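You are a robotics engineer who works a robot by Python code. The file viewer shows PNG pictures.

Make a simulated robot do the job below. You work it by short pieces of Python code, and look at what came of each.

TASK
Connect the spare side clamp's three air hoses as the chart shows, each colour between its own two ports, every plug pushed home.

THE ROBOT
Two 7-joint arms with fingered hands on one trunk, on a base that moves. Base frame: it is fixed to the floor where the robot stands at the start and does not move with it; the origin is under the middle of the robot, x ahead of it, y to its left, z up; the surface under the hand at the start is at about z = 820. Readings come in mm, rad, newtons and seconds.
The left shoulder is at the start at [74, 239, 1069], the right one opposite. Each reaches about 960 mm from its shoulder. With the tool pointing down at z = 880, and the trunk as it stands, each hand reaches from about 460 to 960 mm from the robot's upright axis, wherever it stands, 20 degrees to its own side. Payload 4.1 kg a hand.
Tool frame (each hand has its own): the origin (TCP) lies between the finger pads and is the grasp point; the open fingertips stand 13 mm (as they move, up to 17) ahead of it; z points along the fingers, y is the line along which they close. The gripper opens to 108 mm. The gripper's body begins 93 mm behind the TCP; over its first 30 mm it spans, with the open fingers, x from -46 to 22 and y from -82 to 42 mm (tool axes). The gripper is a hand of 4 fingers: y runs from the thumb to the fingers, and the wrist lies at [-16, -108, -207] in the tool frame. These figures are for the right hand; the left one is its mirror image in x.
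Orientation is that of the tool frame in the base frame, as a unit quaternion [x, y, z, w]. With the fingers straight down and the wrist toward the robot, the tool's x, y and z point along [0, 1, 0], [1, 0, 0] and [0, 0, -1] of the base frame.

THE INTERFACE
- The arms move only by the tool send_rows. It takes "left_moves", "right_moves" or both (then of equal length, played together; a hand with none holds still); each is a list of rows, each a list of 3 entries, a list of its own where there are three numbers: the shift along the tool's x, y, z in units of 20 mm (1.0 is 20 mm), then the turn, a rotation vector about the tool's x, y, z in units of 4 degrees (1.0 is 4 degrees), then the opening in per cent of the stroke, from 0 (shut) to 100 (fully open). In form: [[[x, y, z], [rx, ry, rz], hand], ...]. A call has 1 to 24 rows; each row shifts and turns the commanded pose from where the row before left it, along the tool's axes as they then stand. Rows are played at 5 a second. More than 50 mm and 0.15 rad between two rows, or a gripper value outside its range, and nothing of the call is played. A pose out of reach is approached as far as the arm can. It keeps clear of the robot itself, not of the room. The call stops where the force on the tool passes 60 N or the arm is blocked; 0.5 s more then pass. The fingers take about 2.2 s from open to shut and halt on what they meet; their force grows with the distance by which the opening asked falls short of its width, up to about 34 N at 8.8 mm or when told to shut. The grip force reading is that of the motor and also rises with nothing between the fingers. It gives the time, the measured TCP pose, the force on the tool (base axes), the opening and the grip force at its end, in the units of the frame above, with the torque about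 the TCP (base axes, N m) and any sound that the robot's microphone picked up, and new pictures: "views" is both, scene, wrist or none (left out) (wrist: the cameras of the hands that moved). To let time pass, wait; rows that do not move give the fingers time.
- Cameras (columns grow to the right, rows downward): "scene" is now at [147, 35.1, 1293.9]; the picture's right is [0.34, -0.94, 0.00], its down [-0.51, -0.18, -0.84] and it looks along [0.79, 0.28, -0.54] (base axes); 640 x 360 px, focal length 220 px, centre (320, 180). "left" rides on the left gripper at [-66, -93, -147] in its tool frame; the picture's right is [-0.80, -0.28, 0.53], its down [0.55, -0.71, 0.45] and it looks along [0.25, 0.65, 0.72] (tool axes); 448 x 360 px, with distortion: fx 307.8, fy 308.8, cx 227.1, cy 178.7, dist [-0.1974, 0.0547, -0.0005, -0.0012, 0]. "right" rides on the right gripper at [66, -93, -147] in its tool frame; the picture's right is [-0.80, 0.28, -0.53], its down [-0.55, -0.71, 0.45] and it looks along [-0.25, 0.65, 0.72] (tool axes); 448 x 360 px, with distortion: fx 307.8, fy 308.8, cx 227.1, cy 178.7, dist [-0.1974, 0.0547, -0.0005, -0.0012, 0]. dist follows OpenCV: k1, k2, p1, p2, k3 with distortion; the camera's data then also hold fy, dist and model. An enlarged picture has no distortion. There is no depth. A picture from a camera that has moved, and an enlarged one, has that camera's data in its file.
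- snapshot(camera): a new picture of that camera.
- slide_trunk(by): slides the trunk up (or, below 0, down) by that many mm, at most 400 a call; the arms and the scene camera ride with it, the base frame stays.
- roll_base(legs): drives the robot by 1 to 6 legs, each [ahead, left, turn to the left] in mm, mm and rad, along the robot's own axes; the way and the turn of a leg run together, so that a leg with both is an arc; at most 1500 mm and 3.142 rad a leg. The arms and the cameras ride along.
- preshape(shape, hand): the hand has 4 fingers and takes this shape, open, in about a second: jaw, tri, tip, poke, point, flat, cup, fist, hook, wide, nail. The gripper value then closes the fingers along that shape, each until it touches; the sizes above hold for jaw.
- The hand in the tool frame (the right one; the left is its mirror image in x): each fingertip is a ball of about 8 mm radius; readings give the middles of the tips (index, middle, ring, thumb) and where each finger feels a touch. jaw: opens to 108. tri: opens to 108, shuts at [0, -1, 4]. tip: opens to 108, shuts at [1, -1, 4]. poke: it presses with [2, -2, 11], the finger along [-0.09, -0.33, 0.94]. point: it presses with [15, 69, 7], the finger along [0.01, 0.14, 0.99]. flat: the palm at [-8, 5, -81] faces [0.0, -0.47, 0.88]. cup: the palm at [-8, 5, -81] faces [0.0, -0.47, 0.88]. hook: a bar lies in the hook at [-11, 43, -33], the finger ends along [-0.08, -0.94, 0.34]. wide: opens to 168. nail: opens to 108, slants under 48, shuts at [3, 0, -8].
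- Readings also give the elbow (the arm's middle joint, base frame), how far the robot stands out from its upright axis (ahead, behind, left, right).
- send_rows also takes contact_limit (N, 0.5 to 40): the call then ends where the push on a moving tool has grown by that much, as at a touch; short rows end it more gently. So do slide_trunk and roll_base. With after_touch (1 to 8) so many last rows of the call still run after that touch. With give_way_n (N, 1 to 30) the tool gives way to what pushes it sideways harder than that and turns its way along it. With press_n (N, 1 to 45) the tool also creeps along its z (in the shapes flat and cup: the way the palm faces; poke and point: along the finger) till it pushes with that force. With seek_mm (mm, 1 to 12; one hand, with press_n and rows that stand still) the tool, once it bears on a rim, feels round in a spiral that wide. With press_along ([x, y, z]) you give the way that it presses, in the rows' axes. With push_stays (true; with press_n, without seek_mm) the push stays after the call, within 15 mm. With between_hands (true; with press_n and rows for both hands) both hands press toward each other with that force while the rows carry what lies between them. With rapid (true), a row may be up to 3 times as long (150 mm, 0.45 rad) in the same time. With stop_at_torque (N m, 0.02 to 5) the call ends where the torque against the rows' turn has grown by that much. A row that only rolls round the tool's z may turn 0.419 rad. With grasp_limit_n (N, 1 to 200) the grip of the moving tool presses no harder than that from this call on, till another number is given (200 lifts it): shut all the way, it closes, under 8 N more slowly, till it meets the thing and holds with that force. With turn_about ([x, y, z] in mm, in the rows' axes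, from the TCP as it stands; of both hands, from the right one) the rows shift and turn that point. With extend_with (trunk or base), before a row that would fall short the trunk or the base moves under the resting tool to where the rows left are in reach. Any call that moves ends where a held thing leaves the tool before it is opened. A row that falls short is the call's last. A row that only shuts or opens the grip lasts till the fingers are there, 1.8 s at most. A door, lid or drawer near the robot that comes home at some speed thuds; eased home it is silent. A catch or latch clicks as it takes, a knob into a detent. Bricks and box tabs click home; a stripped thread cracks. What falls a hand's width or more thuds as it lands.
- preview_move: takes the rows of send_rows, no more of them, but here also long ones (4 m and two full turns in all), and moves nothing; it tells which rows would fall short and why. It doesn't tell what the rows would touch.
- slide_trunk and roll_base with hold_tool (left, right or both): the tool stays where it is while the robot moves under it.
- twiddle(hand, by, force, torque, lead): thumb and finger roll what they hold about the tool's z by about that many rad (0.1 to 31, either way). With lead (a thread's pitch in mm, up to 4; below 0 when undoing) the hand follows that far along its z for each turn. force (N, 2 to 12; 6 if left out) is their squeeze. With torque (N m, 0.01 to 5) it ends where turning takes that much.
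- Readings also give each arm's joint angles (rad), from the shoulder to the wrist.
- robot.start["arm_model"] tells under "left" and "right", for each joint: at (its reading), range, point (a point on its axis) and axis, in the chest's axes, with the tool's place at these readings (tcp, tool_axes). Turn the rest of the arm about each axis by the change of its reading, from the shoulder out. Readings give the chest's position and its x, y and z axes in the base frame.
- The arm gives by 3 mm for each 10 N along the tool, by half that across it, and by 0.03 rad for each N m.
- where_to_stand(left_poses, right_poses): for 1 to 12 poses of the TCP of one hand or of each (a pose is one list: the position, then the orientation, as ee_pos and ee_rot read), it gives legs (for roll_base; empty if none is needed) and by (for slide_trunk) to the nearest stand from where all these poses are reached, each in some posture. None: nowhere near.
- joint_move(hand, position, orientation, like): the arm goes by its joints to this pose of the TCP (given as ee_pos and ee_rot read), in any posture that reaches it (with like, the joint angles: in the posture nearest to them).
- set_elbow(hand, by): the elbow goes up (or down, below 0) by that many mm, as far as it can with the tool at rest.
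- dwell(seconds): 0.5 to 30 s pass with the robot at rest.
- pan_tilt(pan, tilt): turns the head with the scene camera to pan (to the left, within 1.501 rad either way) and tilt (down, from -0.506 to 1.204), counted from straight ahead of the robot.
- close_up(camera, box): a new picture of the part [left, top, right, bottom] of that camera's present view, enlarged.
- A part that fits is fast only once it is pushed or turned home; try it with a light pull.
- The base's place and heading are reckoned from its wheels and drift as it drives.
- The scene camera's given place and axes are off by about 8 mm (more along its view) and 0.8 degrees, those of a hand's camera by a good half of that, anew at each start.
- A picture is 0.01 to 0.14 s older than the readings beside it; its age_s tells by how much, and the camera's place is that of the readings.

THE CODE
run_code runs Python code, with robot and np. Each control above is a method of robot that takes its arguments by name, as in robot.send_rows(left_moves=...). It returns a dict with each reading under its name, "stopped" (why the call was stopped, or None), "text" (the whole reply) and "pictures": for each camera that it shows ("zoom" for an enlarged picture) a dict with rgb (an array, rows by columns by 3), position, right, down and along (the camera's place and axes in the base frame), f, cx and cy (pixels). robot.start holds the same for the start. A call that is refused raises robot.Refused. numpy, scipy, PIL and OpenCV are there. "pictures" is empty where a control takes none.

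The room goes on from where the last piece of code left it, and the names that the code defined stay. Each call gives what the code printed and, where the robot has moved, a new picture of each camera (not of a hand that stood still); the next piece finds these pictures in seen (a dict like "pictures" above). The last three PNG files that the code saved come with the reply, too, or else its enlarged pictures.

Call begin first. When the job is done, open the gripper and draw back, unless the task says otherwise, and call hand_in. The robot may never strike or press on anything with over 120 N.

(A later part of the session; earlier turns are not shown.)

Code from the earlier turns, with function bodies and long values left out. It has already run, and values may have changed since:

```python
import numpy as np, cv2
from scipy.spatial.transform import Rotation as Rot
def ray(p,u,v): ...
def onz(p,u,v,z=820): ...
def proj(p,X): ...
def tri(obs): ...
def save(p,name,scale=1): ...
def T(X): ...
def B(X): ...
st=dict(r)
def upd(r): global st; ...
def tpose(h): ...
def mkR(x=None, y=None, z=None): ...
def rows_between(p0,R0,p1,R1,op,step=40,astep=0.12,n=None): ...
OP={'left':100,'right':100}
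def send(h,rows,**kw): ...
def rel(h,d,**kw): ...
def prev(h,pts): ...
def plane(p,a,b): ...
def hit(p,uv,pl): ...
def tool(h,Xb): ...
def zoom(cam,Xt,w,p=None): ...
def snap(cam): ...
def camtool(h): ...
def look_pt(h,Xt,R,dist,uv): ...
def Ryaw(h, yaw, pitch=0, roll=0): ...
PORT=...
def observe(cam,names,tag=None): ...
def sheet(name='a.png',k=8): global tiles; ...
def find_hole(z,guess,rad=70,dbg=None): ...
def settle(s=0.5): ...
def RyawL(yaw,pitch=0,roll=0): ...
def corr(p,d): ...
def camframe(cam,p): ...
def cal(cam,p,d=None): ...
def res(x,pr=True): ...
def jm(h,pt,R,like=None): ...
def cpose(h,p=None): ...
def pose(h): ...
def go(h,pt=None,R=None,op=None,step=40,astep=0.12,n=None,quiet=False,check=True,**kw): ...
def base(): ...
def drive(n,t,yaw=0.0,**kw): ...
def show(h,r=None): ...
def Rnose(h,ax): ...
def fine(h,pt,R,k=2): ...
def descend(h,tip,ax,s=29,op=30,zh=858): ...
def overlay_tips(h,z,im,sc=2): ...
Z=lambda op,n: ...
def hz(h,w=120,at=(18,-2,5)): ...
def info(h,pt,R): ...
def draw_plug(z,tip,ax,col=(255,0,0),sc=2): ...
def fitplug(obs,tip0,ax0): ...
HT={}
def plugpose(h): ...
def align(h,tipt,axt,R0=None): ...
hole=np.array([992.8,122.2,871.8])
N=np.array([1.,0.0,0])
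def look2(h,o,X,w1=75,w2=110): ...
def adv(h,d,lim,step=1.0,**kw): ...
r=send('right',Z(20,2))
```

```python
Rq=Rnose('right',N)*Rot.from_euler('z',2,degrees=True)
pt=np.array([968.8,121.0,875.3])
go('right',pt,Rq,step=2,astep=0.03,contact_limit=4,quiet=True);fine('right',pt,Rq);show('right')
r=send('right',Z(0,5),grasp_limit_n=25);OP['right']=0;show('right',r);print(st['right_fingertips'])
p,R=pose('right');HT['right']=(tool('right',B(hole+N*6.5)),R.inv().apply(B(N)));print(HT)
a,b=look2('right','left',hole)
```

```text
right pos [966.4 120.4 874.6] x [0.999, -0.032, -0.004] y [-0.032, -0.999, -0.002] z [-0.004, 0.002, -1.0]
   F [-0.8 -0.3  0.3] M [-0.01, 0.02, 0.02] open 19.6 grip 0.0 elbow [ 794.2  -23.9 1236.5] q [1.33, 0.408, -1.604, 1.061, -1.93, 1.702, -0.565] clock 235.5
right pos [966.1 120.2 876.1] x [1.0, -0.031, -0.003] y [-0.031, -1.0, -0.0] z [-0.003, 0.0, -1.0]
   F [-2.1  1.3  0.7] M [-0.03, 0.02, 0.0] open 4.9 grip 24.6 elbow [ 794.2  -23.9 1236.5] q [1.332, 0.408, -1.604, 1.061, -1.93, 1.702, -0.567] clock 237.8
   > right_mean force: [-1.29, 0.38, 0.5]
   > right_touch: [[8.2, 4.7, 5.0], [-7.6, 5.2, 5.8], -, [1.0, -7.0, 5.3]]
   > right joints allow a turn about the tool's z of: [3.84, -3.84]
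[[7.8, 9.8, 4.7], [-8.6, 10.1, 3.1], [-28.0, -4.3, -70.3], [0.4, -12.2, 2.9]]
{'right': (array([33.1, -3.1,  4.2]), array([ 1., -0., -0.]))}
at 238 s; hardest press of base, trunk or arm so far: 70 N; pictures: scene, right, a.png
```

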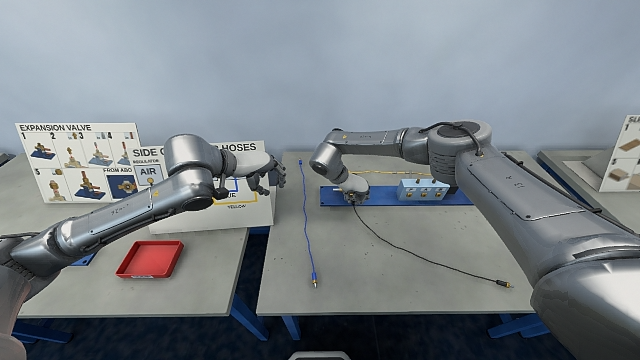

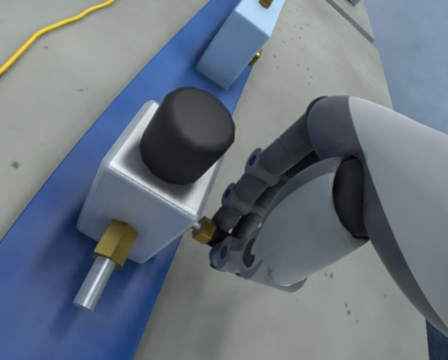

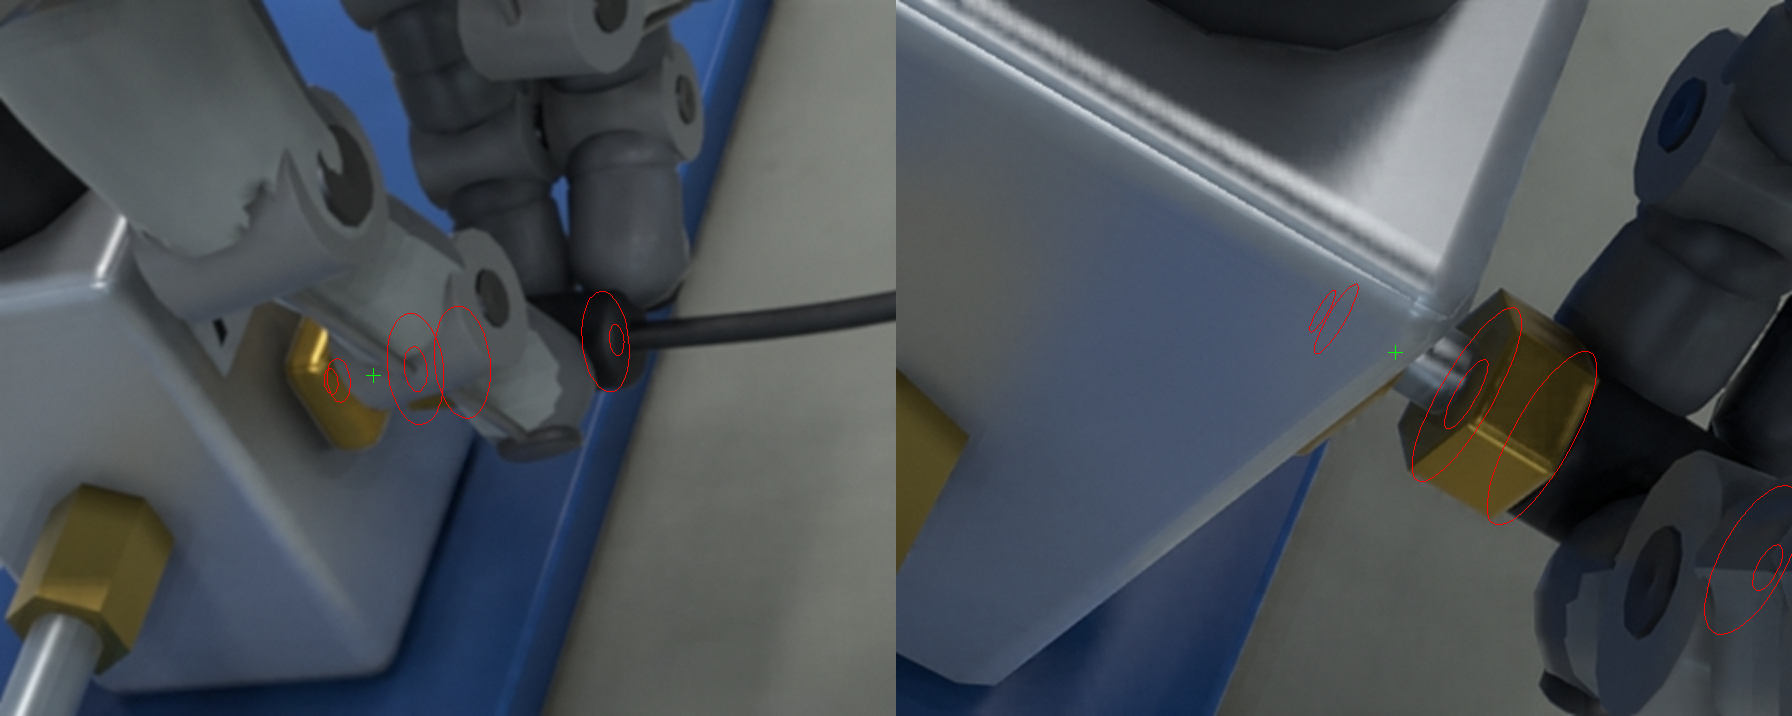

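```python
r=adv('right',N*12,20)
a,b=look2('right','left',hole)
```

```text
right pos [967.7 121.9 875.7] x [0.999, -0.031, -0.009] y [-0.031, -1.0, 0.003] z [-0.009, -0.002, -1.0]
   F [-7.6 -0.8  2.6] M [0.0, 0.03, 0.03] open 4.3 grip 25.2 elbow [ 795.   -18.  1237.3] q [1.332, 0.398, -1.604, 1.038, -1.927, 1.702, -0.583] clock 240.4
   STOPPED stopped in row 10 (right hand): the force on the tool changed by as much as was asked; the commanded pose now 
   > right_touch: [[8.0, 5.4, 4.7], [-7.2, 5.3, 6.8], -, [1.0, -7.0, 5.7]]
   > right joints allow a turn about the tool's z of: [3.84, -3.84]
   tip-hole [ 8.1  1.7 -0.5] ax [1.0, 0.0, -0.006]
at 240 s; hardest press of base, trunk or arm so far: 70 N; pictures: scene, a.png
```

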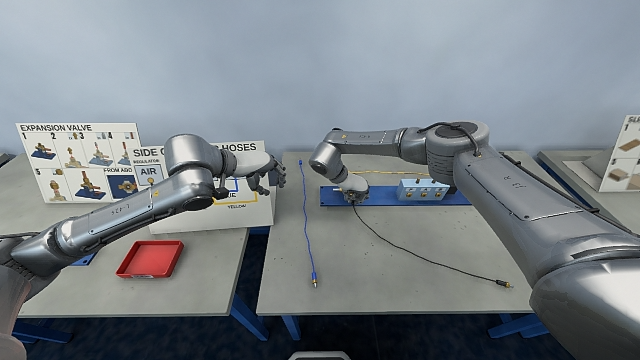

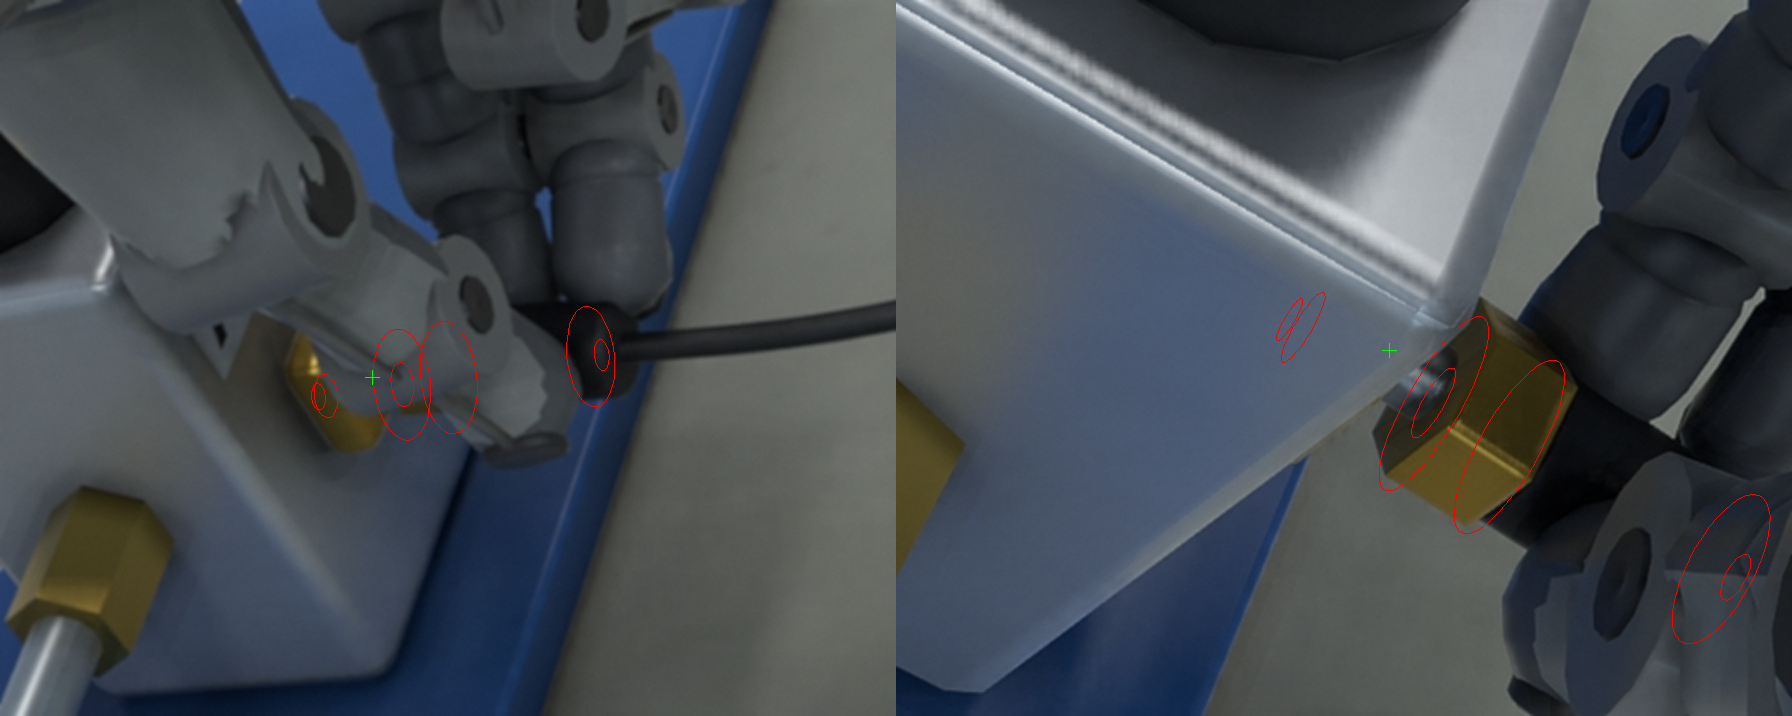

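```python
def press(h,f,n=10,**kw):
    p,R=pose(h)
    r=send(h,Z(OP[h],n),press_n=f,press_along=list(map(float,R.inv().apply(B(N)))),**kw);show(h,r);t,ax=plugpose(h);print('   tip-hole',t-hole,'ax',np.round(ax,3).tolist());return r
r=press('right',18,10,grasp_limit_n=32)
a,b=look2('right','left',hole)
```

```text
right pos [970.7 121.9 882.3] x [0.999, -0.035, -0.008] y [-0.035, -0.999, 0.004] z [-0.008, -0.003, -1.0]
   F [-13.7   0.1  14.5] M [0.04, 0.1, -0.01] open 1.6 grip 4.6 elbow [ 795.4  -16.6 1237. ] q [1.339, 0.396, -1.6, 1.023, -1.923, 1.703, -0.595] clock 242.8
   > right_mean force: [-14.36, -4.5, 11.47]
   > right_touch: [[8.1, 5.4, 7.4], -, -, [2.3, -3.5, 6.4]]
   > right joints allow a turn about the tool's z of: [3.84, -3.84]
   tip-hole [11.1  1.5  6. ] ax [1.0, -0.004, -0.005]
at 243 s; hardest press of base, trunk or arm so far: 70 N; pictures: scene, right, a.png
```

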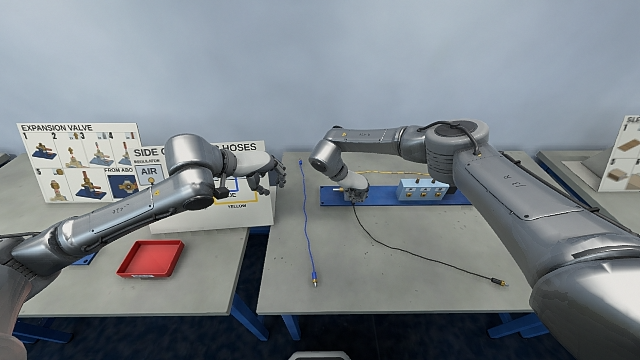

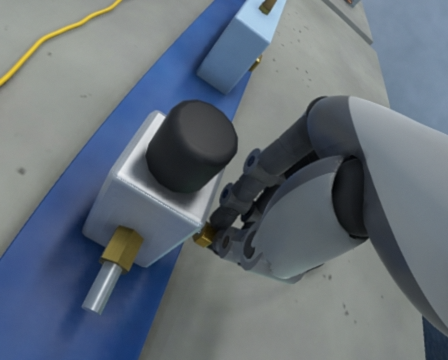

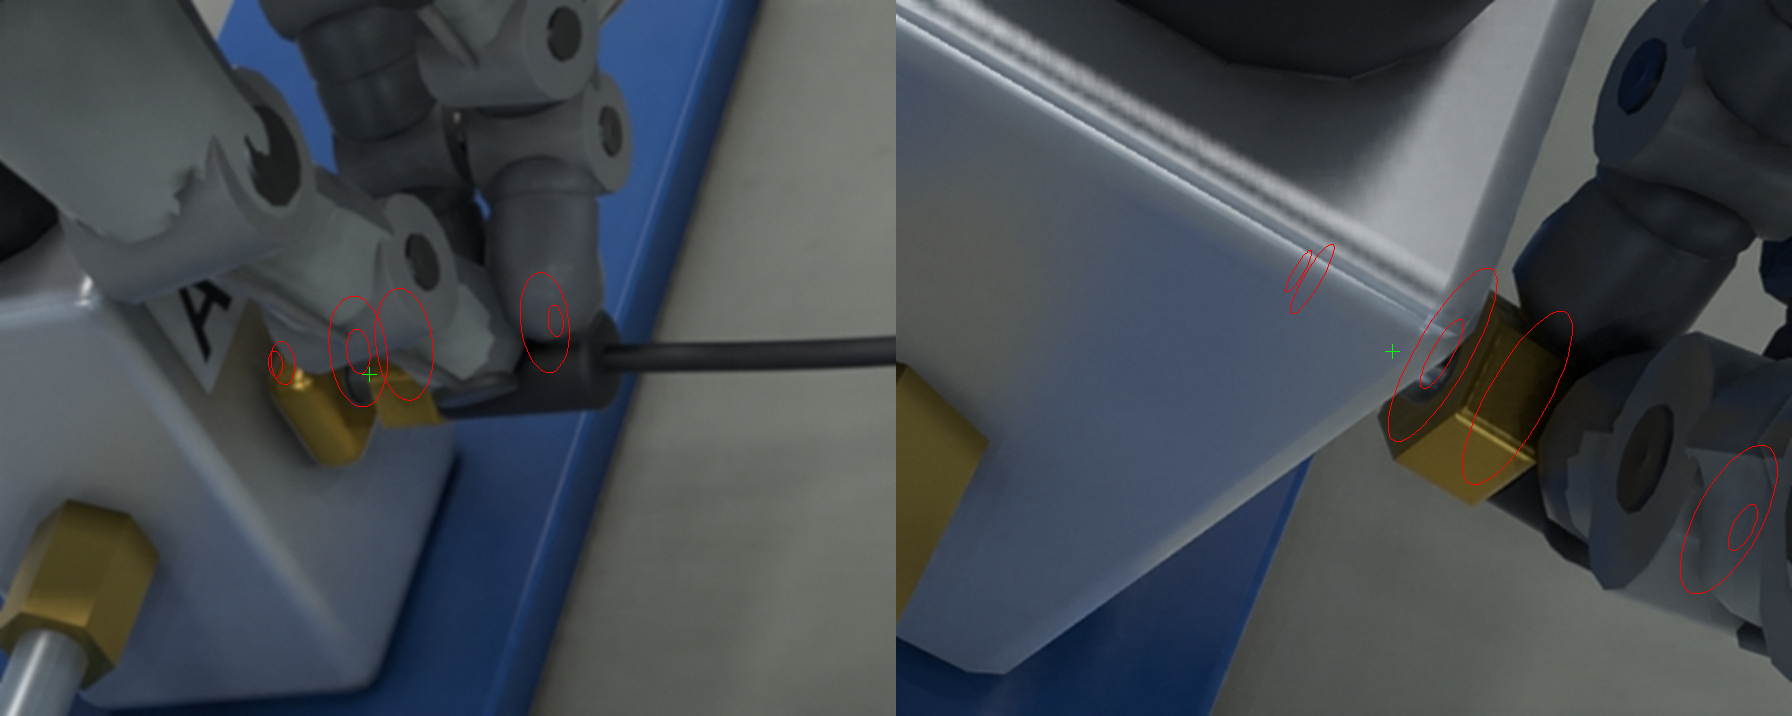

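```python
r=send('right',Z(25,2));OP['right']=25;show('right',r)
r=go('right',[945,121,905],Rq,step=8,contact_limit=5,check=False);settle()
a=cal('left',zoom('left',hole-N*12,75));b=cal('right',zoom('right',hole-N*12,90))
save(np.hstack([draw_plug(a,hole+N*8.5,N),draw_plug(b,hole+N*8.5,N)]),'a.png')
```

```text
right pos [972.3 120.8 884.3] x [0.999, -0.034, -0.008] y [-0.034, -0.999, 0.003] z [-0.008, -0.003, -1.0]
   F [ 0.7 -0.4 -0.4] M [0.02, 0.02, -0.01] open 25.7 grip 0.1 elbow [ 799.   -22.7 1240.4] q [1.346, 0.407, -1.6, 1.045, -1.92, 1.712, -0.585] clock 245.3
   > right_mean force: [0.05, -0.11, 0.46]
   > right joints allow a turn about the tool's z of: [3.84, -3.84]
right pos [949.  121.1 895.2] x [0.999, -0.035, 0.002] y [-0.034, -0.999, -0.005] z [0.002, 0.005, -1.0]
   F [-0.3 -0.1  0.2] M [-0.02, 0.01, -0.01] open 25.7 grip 0.1 elbow [ 798.5  -40.1 1253. ] q [1.353, 0.459, -1.599, 1.192, -1.906, 1.737, -0.492] clock 247.1
   > right joints allow a turn about the tool's z of: [3.84, -3.84]
at 248 s; hardest press of base, trunk or arm so far: 70 N; pictures: scene, right, a.png
```

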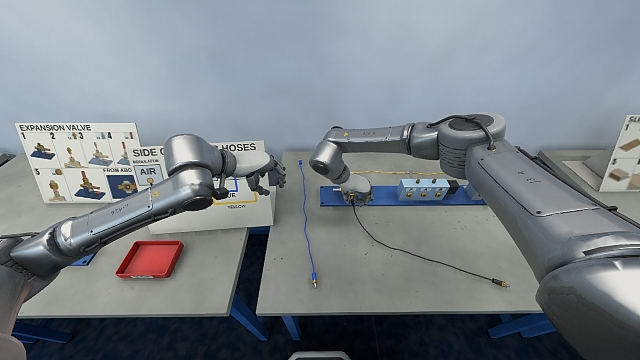

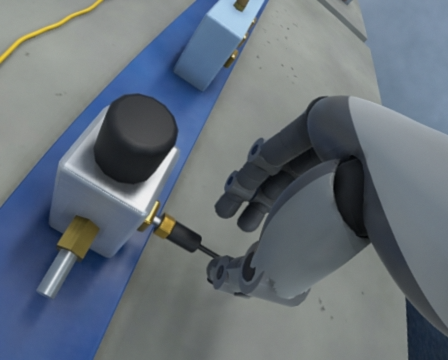

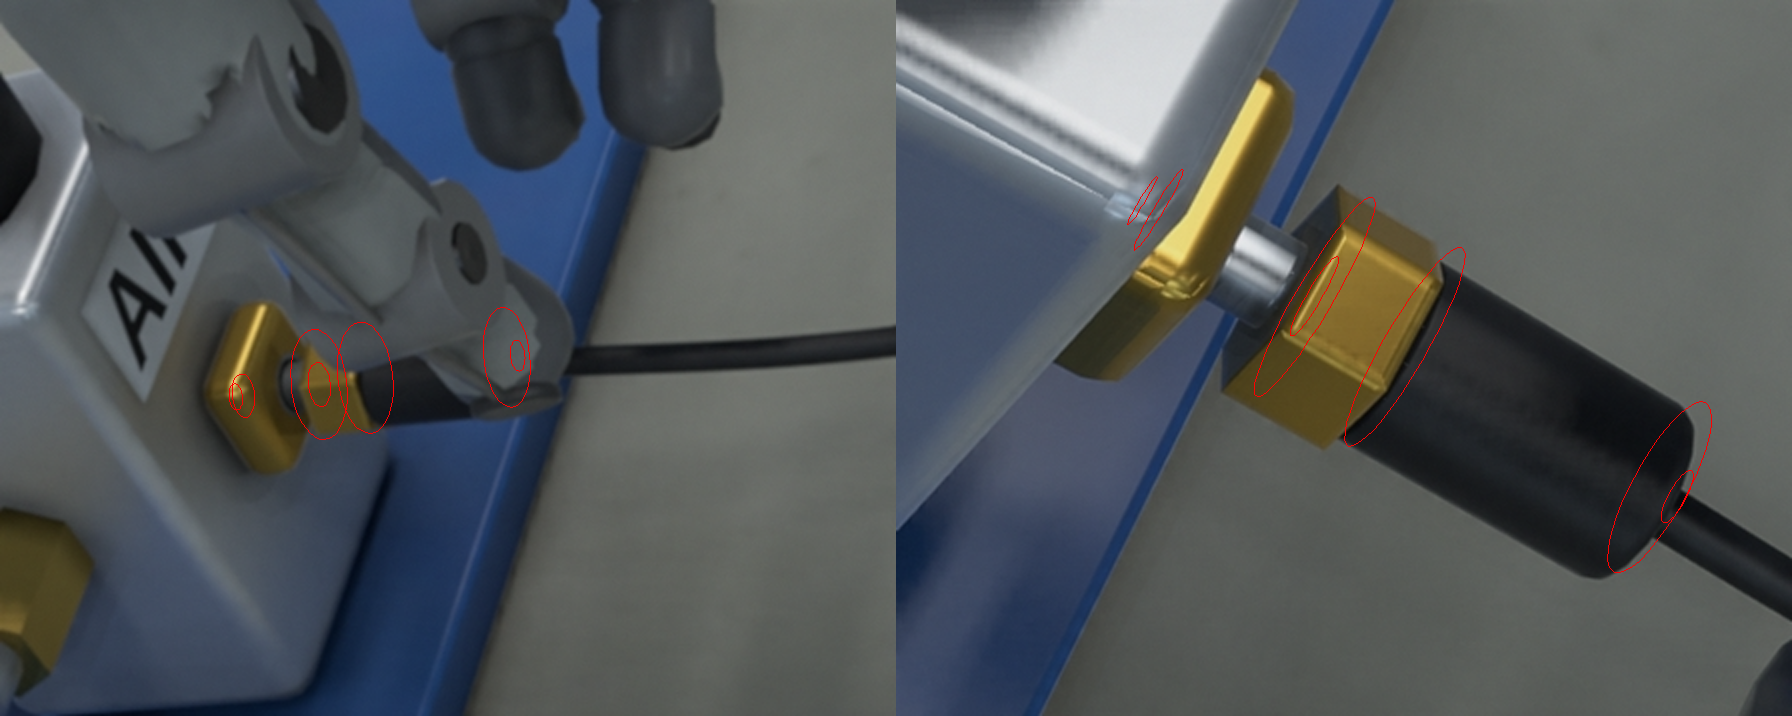

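```python
pt=np.array([970.5,121.0,871.5])
go('right',[968,121,890],Rq,step=8,contact_limit=4,quiet=True)
go('right',pt,Rq,step=3,contact_limit=4,quiet=True);fine('right',pt,Rq);show('right')
r=send('right',Z(0,5),grasp_limit_n=25);OP['right']=0;show('right',r);print(st['right_fingertips'])
p,R=pose('right');HT['right']=(tool('right',B(hole+N*8.3)),R.inv().apply(B(N)));print(HT)
a,b=look2('right','left',hole)
```

```text
right pos [968.2 121.8 869.3] x [0.999, -0.035, 0.0] y [-0.035, -0.999, -0.005] z [0.0, 0.005, -1.0]
   F [ 0.2 -1.5  0.6] M [-0.03, 0.01, -0.02] open 25.7 grip 0.0 elbow [ 796.9  -22.3 1232.7] q [1.326, 0.4, -1.611, 1.042, -1.929, 1.684, -0.569] clock 252.6
right pos [968.4 120.1 868.5] x [0.999, -0.036, -0.002] y [-0.036, -0.999, -0.004] z [-0.001, 0.004, -1.0]
   F [-3.5 -2.  -0.1] M [0.01, 0.03, -0.1] open 5.0 grip 25.4 elbow [ 796.   -19.9 1234.3] q [1.325, 0.398, -1.611, 1.04, -1.929, 1.684, -0.569] clock 254.9
   > right_mean force: [-1.36, -1.06, -0.04]
   > right_touch: [[11.3, 4.9, 2.1], [-8.6, 6.4, 1.8], -, [0.2, -6.8, 0.4]]
   > right joints allow a turn about the tool's z of: [3.84, -3.84]
[[11.8, 8.2, 4.5], [-9.8, 10.4, 2.7], [-27.6, -5.3, -70.5], [0.8, -12.0, 3.6]]
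{'right': (array([32.6, -3.2, -3.3]), array([ 1., -0., -0.]))}
at 255 s; hardest press of base, trunk or arm so far: 70 N; pictures: scene, right, a.png
```

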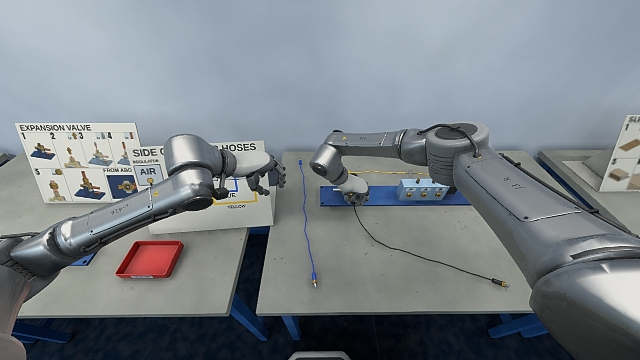

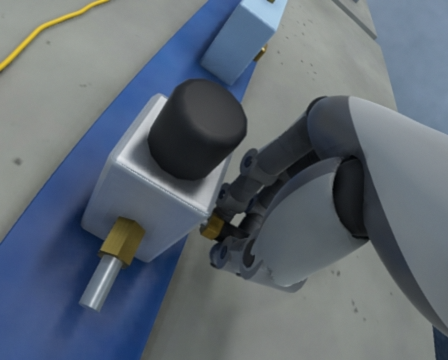

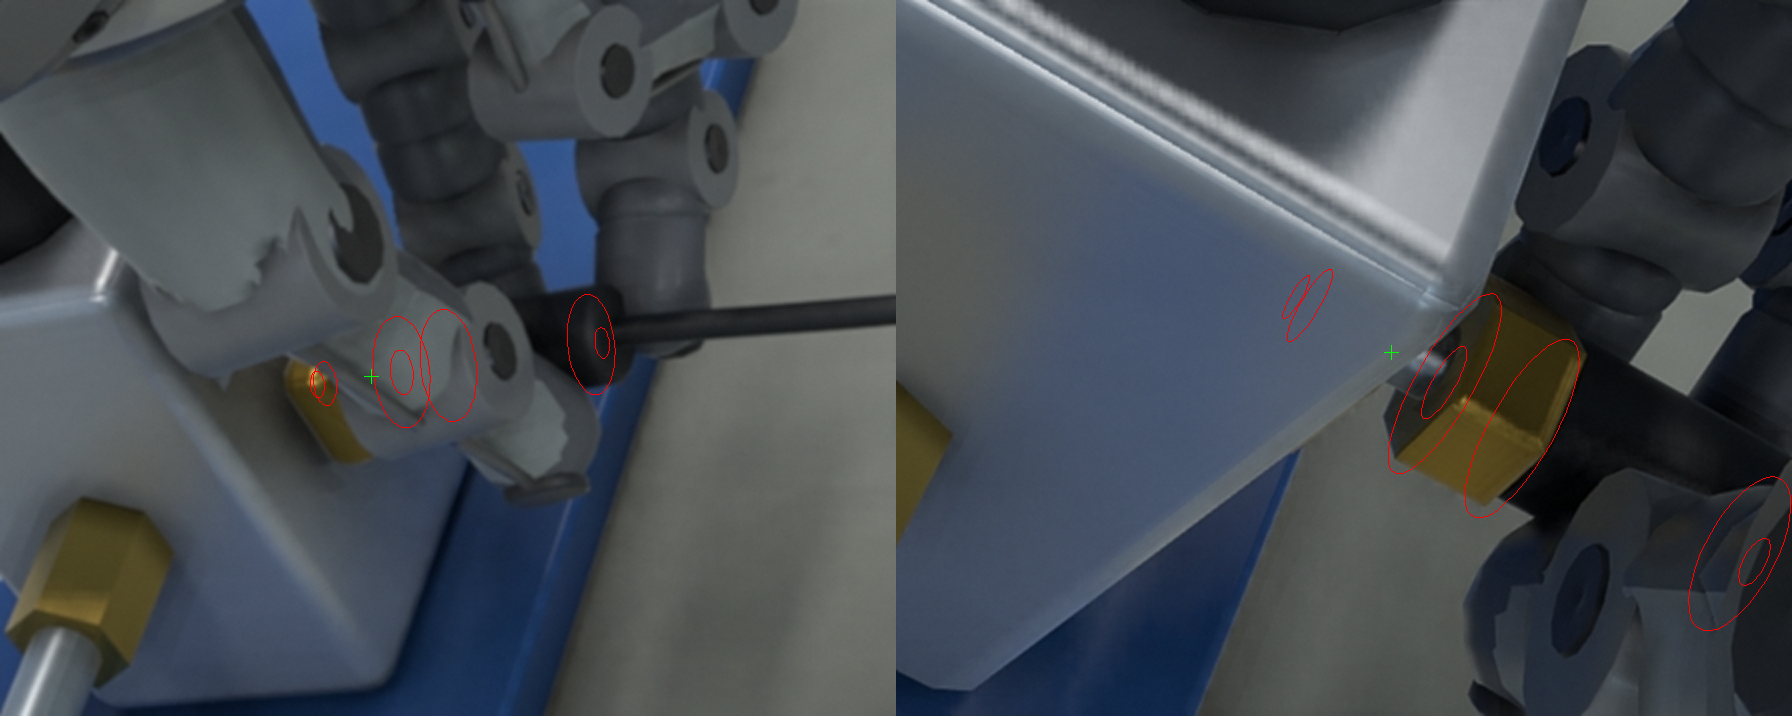

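```python
r=adv('right',N*12,28)
a,b=look2('right','left',hole)
```

```text
right pos [975.3 121.4 868.8] x [0.999, -0.033, -0.006] y [-0.033, -0.999, -0.005] z [-0.006, 0.005, -1.0]
   F [-16.4   0.9   0.2] M [0.0, 0.0, -0.04] open 4.9 grip 25.3 elbow [ 797.1  -11.6 1232.5] q [1.325, 0.382, -1.609, 0.991, -1.929, 1.676, -0.604] clock 257.8
   > right_touch: [[10.5, 5.0, 0.3], [-9.8, 5.9, 0.6], -, [0.9, -7.1, 0.2]]
   > right joints allow a turn about the tool's z of: [1.222, -3.84]
   > heard: snap
   tip-hole [15.2  1.3  0.1] ax [1.0, 0.003, -0.005]
at 258 s; hardest press of base, trunk or arm so far: 70 N; pictures: scene, right, a.png
```

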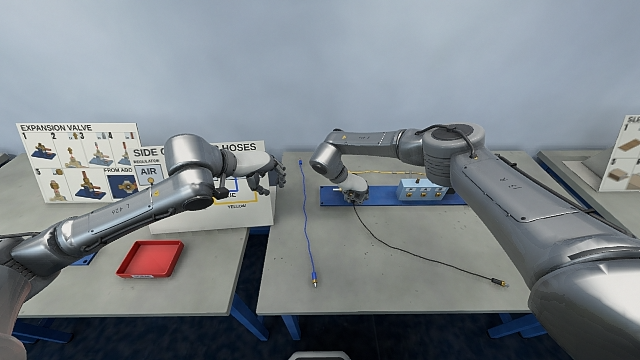

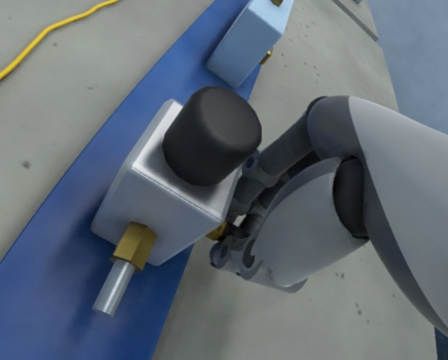

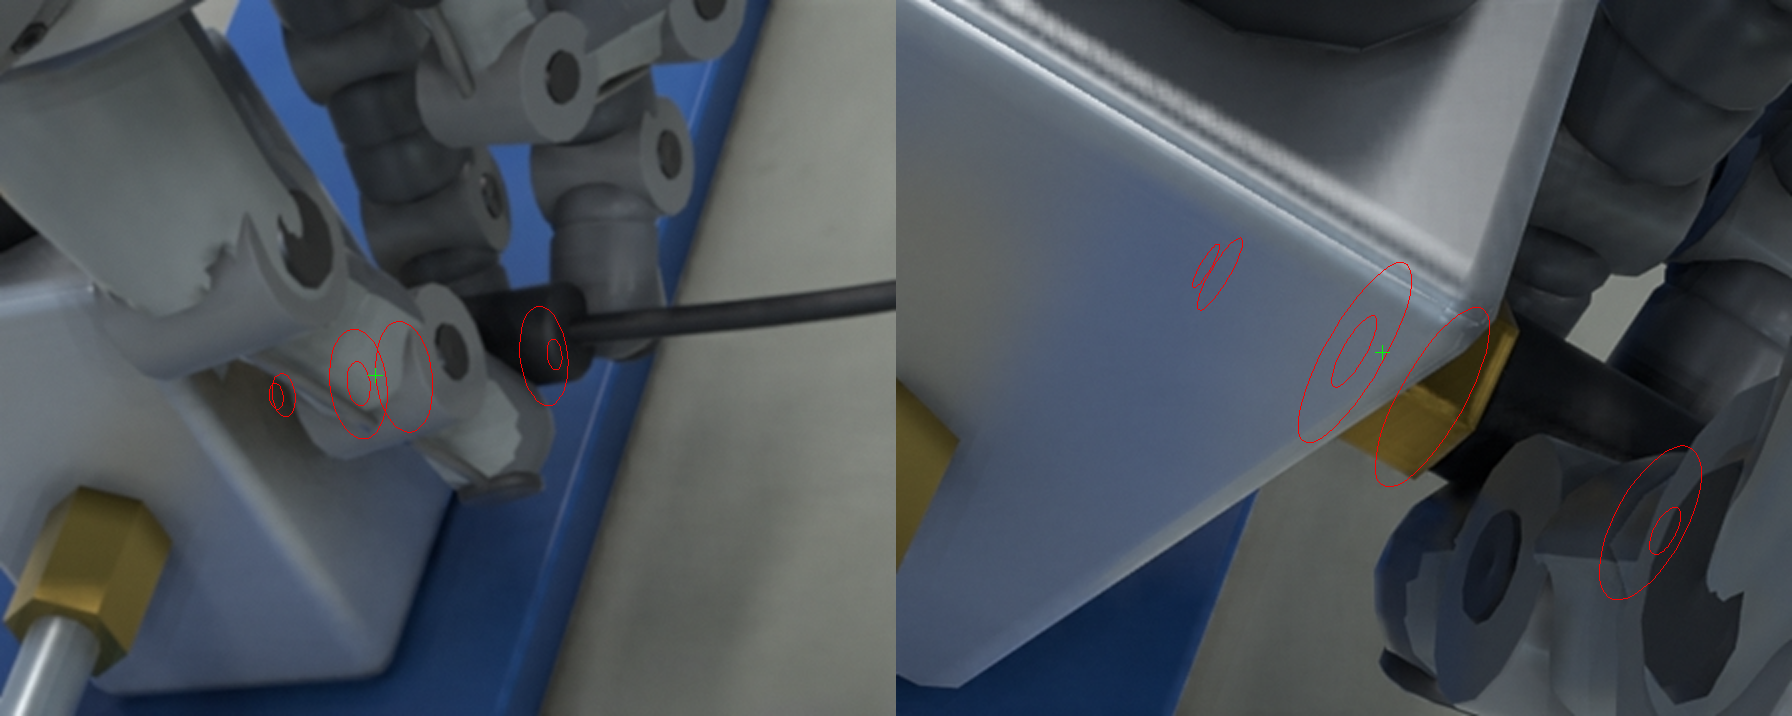

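```python
r=adv('right',-N*3.5,None)
r=adv('right',-N*3.0,None);r=settle();show('right',r)
r=adv('right',N*2.0,None)
r=send('right',Z(25,2));OP['right']=25
r=go('right',[950,121,905],Rq,step=8,contact_limit=5,check=False);settle()
a=cal('left',zoom('left',hole-N*12,75));b=cal('right',zoom('right',hole-N*12,90))
save(np.hstack([a['rgb'],b['rgb']]),'a.png',2)
```

```text
right pos [974.4 121.6 867.1] x [0.999, -0.036, -0.004] y [-0.036, -0.999, -0.005] z [-0.004, 0.005, -1.0]
   F [-10.3   1.6  -0.5] M [-0.02, 0.04, -0.03] open 5.0 grip 24.8 elbow [ 794.5  -17.7 1232. ] q [1.326, 0.387, -1.611, 1.005, -1.929, 1.677, -0.593] clock 259.1
   > right_touch: [[11.0, 4.4, 0.6], [-9.6, 6.3, 1.2], -, [0.5, -7.9, 1.1]]
   > right joints allow a turn about the tool's z of: [3.84, -3.84]
   tip-hole [14.3  1.4 -1.5] ax [1.0, 0.0, -0.002]
right pos [974.4 122.1 867.3] x [0.999, -0.036, -0.002] y [-0.036, -0.999, -0.005] z [-0.001, 0.005, -1.0]
   F [-3.2  1.  -0.7] M [0.02, 0.04, 0.07] open 5.3 grip 24.6 elbow [ 795.7  -14.8 1234.5] q [1.326, 0.389, -1.611, 1.012, -1.929, 1.679, -0.586] clock 260.2
   > right_touch: [[7.9, 4.8, 1.6], [-9.0, 5.8, -0.3], -, [1.0, -6.8, 0.1]]
   > right joints allow a turn about the tool's z of: [3.84, -3.84]
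   tip-hole [14.3  1.9 -1.2] ax [1.0, 0.0, 0.0]
right pos [974.  122.9 868. ] x [0.999, -0.033, -0.0] y [-0.033, -0.999, -0.008] z [-0.0, 0.008, -1.0]
   F [-2.5  1.5 -0.3] M [0.02, 0.04, 0.06] open 5.4 grip 24.4 elbow [ 795.7  -14.8 1234.5] q [1.326, 0.389, -1.611, 1.014, -1.929, 1.677, -0.586] clock 260.7
   > right_mean force: [-2.55, -0.78, -0.39]
   > right_touch: [[7.1, 4.9, 1.5], [-9.7, 6.0, 1.5], -, [0.9, -7.3, 0.6]]
right pos [972.7 121.7 868.8] x [0.999, -0.038, -0.003] y [-0.038, -0.999, -0.005] z [-0.003, 0.005, -1.0]
   F [-7.7  0.2  0.1] M [-0.01, 0.07, -0.1] open 4.7 grip 24.9 elbow [ 792.6  -18.7 1232.1] q [1.326, 0.389, -1.611, 1.009, -1.927, 1.679, -0.588] clock 261.6
   > right_touch: [[12.2, 5.1, 1.5], [-9.8, 5.9, -0.2], -, [1.2, -6.7, -0.2]]
   > right joints allow a turn about the tool's z of: [3.84, -3.84]
   tip-hole [12.6  1.4  0.3] ax [1.0, -0.002, -0.001]
right pos [953.1 119.7 907.2] x [0.999, -0.039, 0.006] y [-0.039, -0.999, -0.002] z [0.006, 0.001, -1.0]
   F [ 0.2 -0.4  0.8] M [-0.0, 0.02, -0.04] open 29.2 grip 0.1 elbow [ 799.1  -39.6 1261.4] q [1.372, 0.466, -1.599, 1.19, -1.892, 1.744, -0.497] clock 266.1
   > right joints allow a turn about the tool's z of: [3.84, -3.84]
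at 267 s; hardest press of base, trunk or arm so far: 70 N; pictures: scene, right, a.png
```

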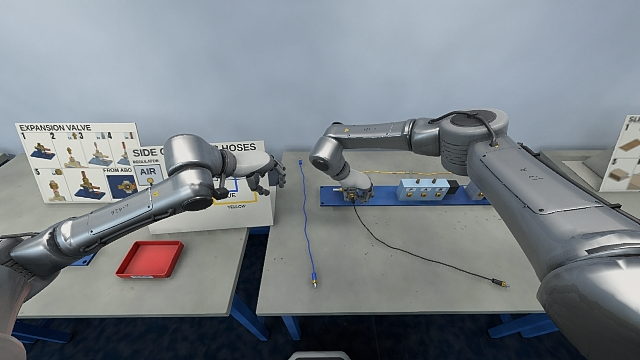

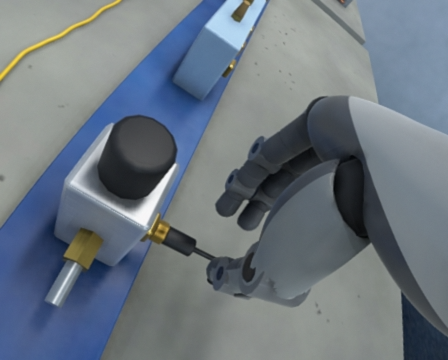

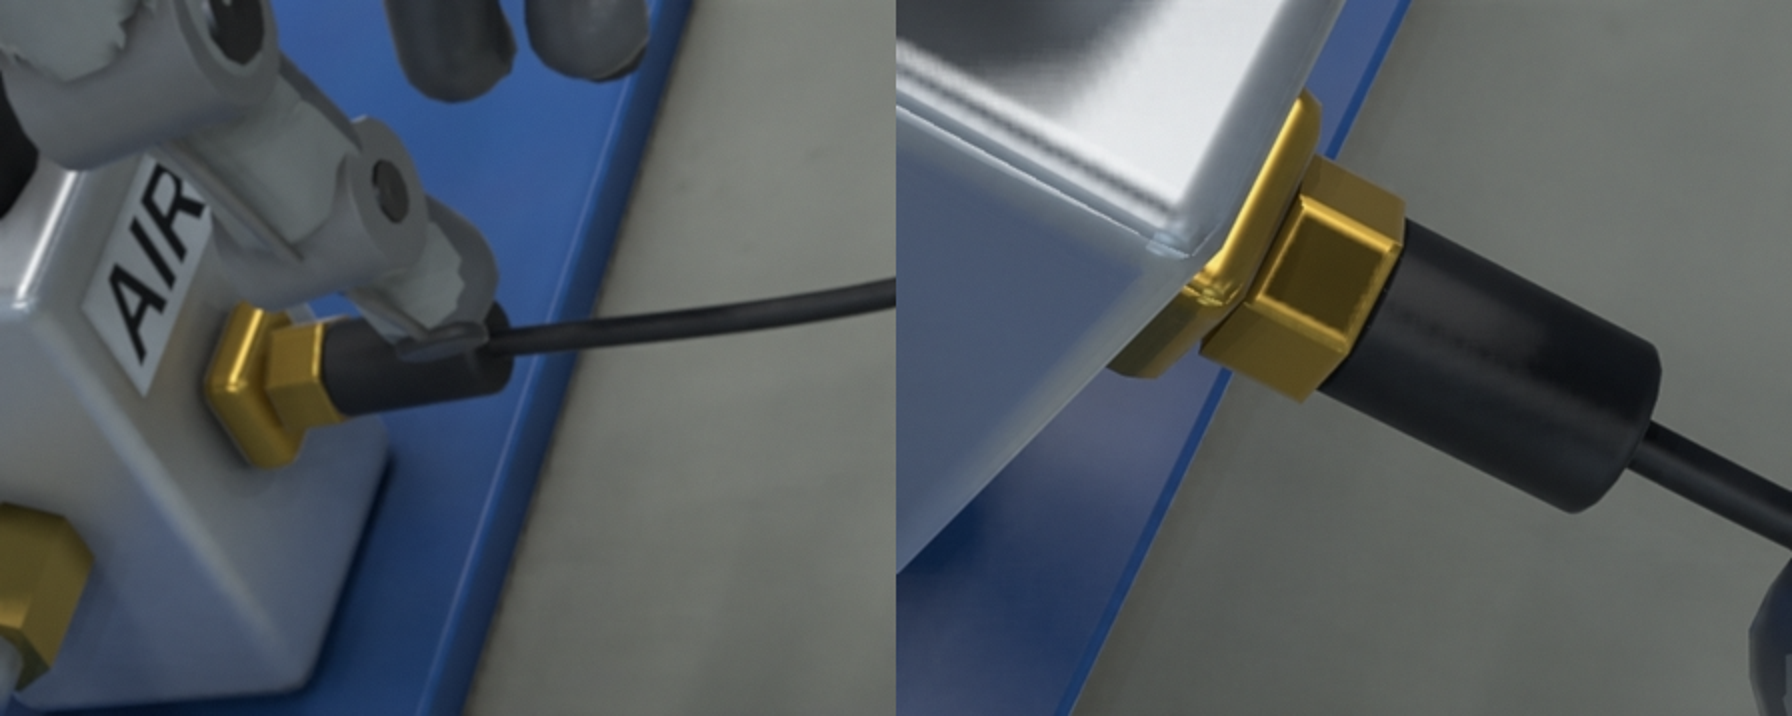

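```python
go('right',[973,121,890],Rq,step=8,contact_limit=4,quiet=True)
go('right',[973,121,870],Rq,step=3,contact_limit=4,quiet=True)
r=send('right',Z(0,4),grasp_limit_n=20);OP['right']=0;show('right',r)
r=adv('right',-N*5,None);r=settle();show('right',r)
r=adv('right',N*4,None)
r=send('right',Z(25,2));OP['right']=25
r=go('right',[950,121,915],Rq,step=8,contact_limit=5,check=False,quiet=True);settle()
b=cal('right',zoom('right',hole-N*12,90))
```

```text
right pos [973.2 120.4 867.8] x [0.999, -0.036, 0.006] y [-0.036, -0.999, 0.001] z [0.006, -0.001, -1.0]
   F [-1.6  1.9  0.1] M [0.02, 0.04, 0.06] open 4.5 grip 19.8 elbow [ 796.2  -18.  1236.3] q [1.33, 0.391, -1.62, 1.019, -1.927, 1.679, -0.576] clock 272.2
   > right_mean force: [-0.73, 0.32, 0.01]
   > right_touch: [[9.3, 4.8, 0.7], [-10.1, 5.7, 0.9], -, [1.0, -7.1, 0.1]]
   > right joints allow a turn about the tool's z of: [3.84, -3.84]
right pos [972.6 120.3 869.1] x [0.999, -0.037, 0.011] y [-0.037, -0.999, 0.002] z [0.01, -0.002, -1.0]
   F [ 8.1  1.8 -0.3] M [-0.01, 0.03, 0.04] open 4.2 grip 20.0 elbow [ 796.2  -19.  1235. ] q [1.332, 0.396, -1.62, 1.04, -1.929, 1.681, -0.559] clock 273.8
   > right_touch: [[8.5, 5.3, 1.1], [-8.1, 5.3, 1.6], -, [1.6, -6.7, 0.2]]
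   > right joints allow a turn about the tool's z of: [3.84, -3.84]
   tip-hole [12.4  0.2  0.9] ax [1.0, -0.001, 0.012]
right pos [972.3 121.6 868.4] x [0.999, -0.039, 0.009] y [-0.039, -0.999, 0.002] z [0.009, -0.002, -1.0]
   F [6.4 2.6 1.1] M [-0.02, 0.01, 0.01] open 4.2 grip 20.2 elbow [ 796.2  -19.  1235. ] q [1.33, 0.396, -1.62, 1.04, -1.929, 1.681, -0.559] clock 274.3
   > right_mean force: [5.79, 5.48, 0.3]
   > right_touch: [[9.6, 5.1, 0.3], [-7.4, 5.3, 0.6], -, [1.0, -5.6, -1.1]]
right pos [972.  120.4 869.3] x [0.999, -0.037, 0.004] y [-0.037, -0.999, 0.001] z [0.004, -0.002, -1.0]
   F [-2.8  3.4 -0.3] M [-0.0, -0.03, -0.02] open 4.0 grip 20.1 elbow [ 795.1  -15.  1235.4] q [1.33, 0.391, -1.62, 1.026, -1.927, 1.679, -0.571] clock 275.6
   > right_touch: [[8.3, 5.6, 0.2], [-7.6, 5.4, 0.1], -, [1.6, -5.6, -1.6]]
   > right joints allow a turn about the tool's z of: [3.84, -3.84]
   tip-hole [11.9  0.3  0.9] ax [1.0, -0.001, 0.005]
at 281 s; hardest press of base, trunk or arm so far: 70 N; pictures: scene, right, 634_zoom.png
```

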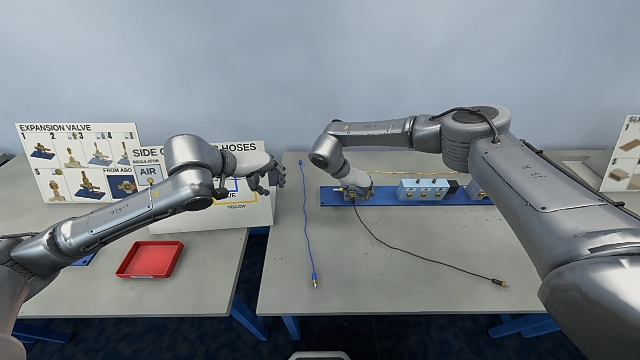

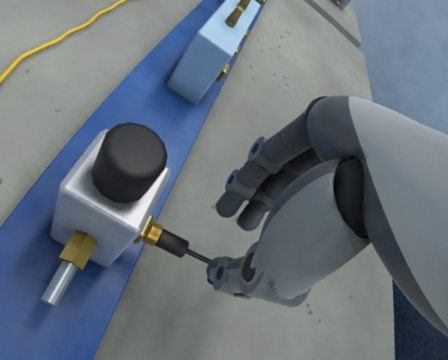

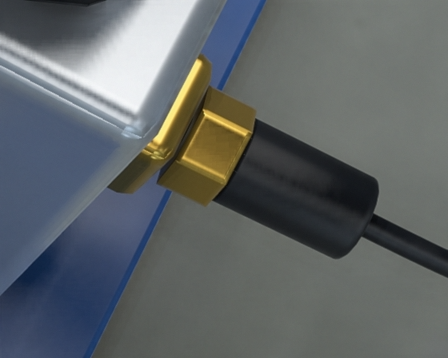

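```python
go('right',[900,60,1020],Rq,step=20,quiet=True)
r=drive(330,40)
Sx=cal('scene',snap('scene'))
for n in PORT: PORT[n]=PORT[n]+[-2,5.5,0]
```

```text
base [331.245, 45.071, 0.008] None chest [ 336.8   46.  1308. ]
at 285 s; hardest press of base, trunk or arm so far: 70 N; pictures: scene, right, left
```

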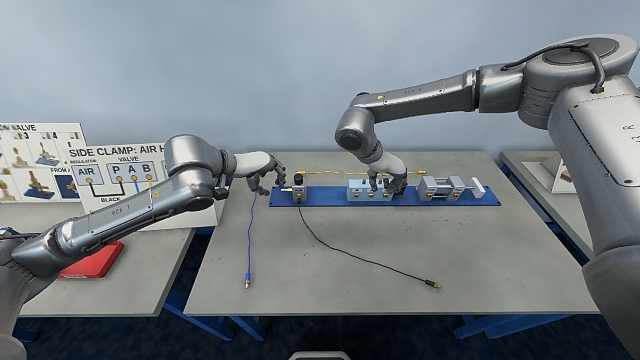

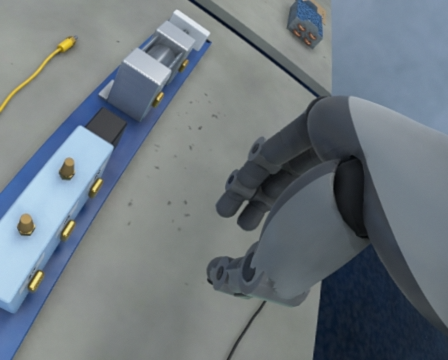

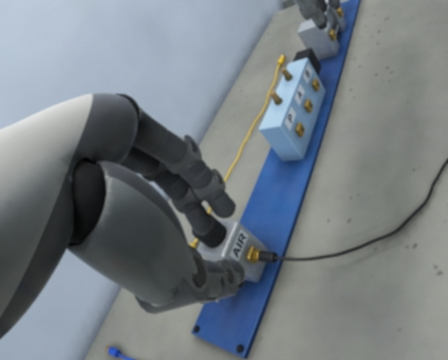

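```python
tip=T(onz(Sx,440,287,828));rear=T(onz(Sx,425,281.5,828));print(tip,rear)
zs=cal('scene',zoom('scene',(tip+rear)/2,64))
ax=(tip-rear)/np.linalg.norm(tip-rear);c=tip-ax*28.5
prev('right',[([800,-220,980],Rnose('right',[1,-1,0])),([c[0],c[1],920],Rnose('right',ax)),([c[0],c[1],834],Rnose('right',ax))])
tiles=[];OBS=[];observe('left',['P','A','B','PUSH','PULL'],'l');observe('scene',['P','A','PUSH','PULL'],'s')
for cam,n,z,cc,t in OBS: print(cam,n,T(onz(cal(cam,z),*cc,PORT[n][2])),PORT[n])
sheet('b.png');save(zs,'a.png')
```

```text
[ 687.6 -309.4  828. ] [ 703.2 -270.4  828. ]
every row is in reach
right fingertips at the last pose, as now bent (base frame): [[733.0, -4.0, 829.0], [732.0, 14.0, 829.0], [761.0, 33.0, 893.0], [776.0, 7.0, 830.0]]
scene P [993.1 -94.4 872.6] [993.  -92.9 872.6]
scene A [ 993.5 -149.5  872.5] [ 993.  -147.8  872.5]
scene PUSH [ 995.7 -370.8  871. ] [ 994.3 -368.7  871. ]
scene PULL [ 996.3 -471.7  870.7] [ 994.6 -469.2  870.7]
at 285 s; hardest press of base, trunk or arm so far: 70 N; pictures: scene, b.png, a.png
```

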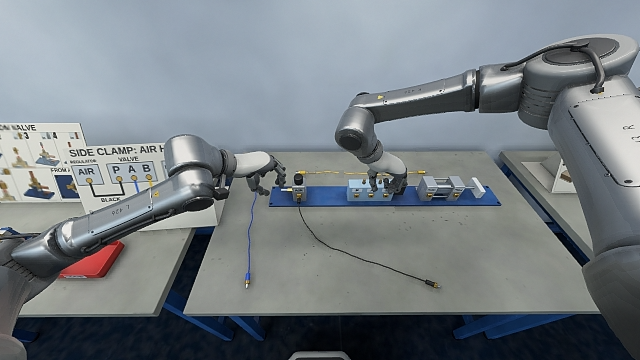

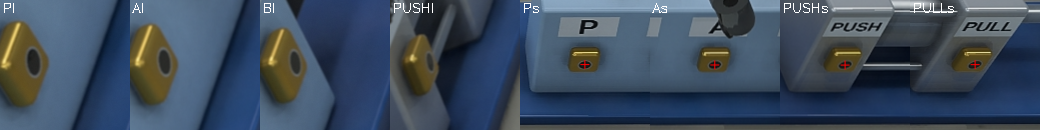

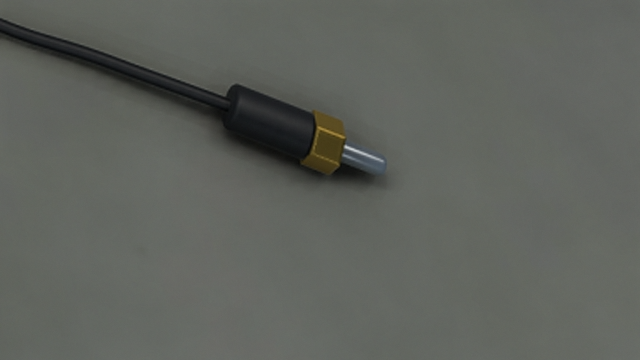

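```python
for cam,n,z,cc,t in OBS: PORT[n]=T(onz(cal(cam,z),*cc,PORT[n][2]))
PORT['B']=PORT['A']+(PORT['A']-PORT['P'])
tip=T(onz(zs,385,166,828));rear=T(onz(zs,231,106,828));print(tip,rear,np.linalg.norm(tip-rear))
ax=(tip-rear)/np.linalg.norm(tip-rear);c=tip-ax*29
go('right',[800,-220,980],Rnose('right',[1,-1,0]),op=30,step=25,quiet=True)
go('right',[c[0],c[1],900],Rnose('right',ax),step=25,quiet=True)
go('right',[c[0],c[1],865],Rnose('right',ax),step=10);settle()
z=cal('right',zoom('right',tip-ax*20,130))
save(overlay_tips('right',z,draw_plug(z,tip,ax)),'a.png')
```

```text
[ 686.  -313.2  828. ] [ 702.9 -273.6  828. ] 43.01204822431326
right pos [ 697.5 -286.7  865.7] x [-0.396, -0.918, -0.0] y [-0.918, 0.396, 0.001] z [-0.001, 0.001, -1.0]
   F [ 0.2 -0.5 -0.5] M [-0.01, -0.03, 0.0] open 32.6 grip 0.1 elbow [ 627.5 -510.4 1280.8] q [1.016, 1.264, -1.738, 1.723, -1.136, 1.171, 0.805] clock 291.4
   > right joints allow a turn about the tool's z of: [4.189, -2.967]
at 292 s; hardest press of base, trunk or arm so far: 70 N; pictures: scene, right, a.png
```

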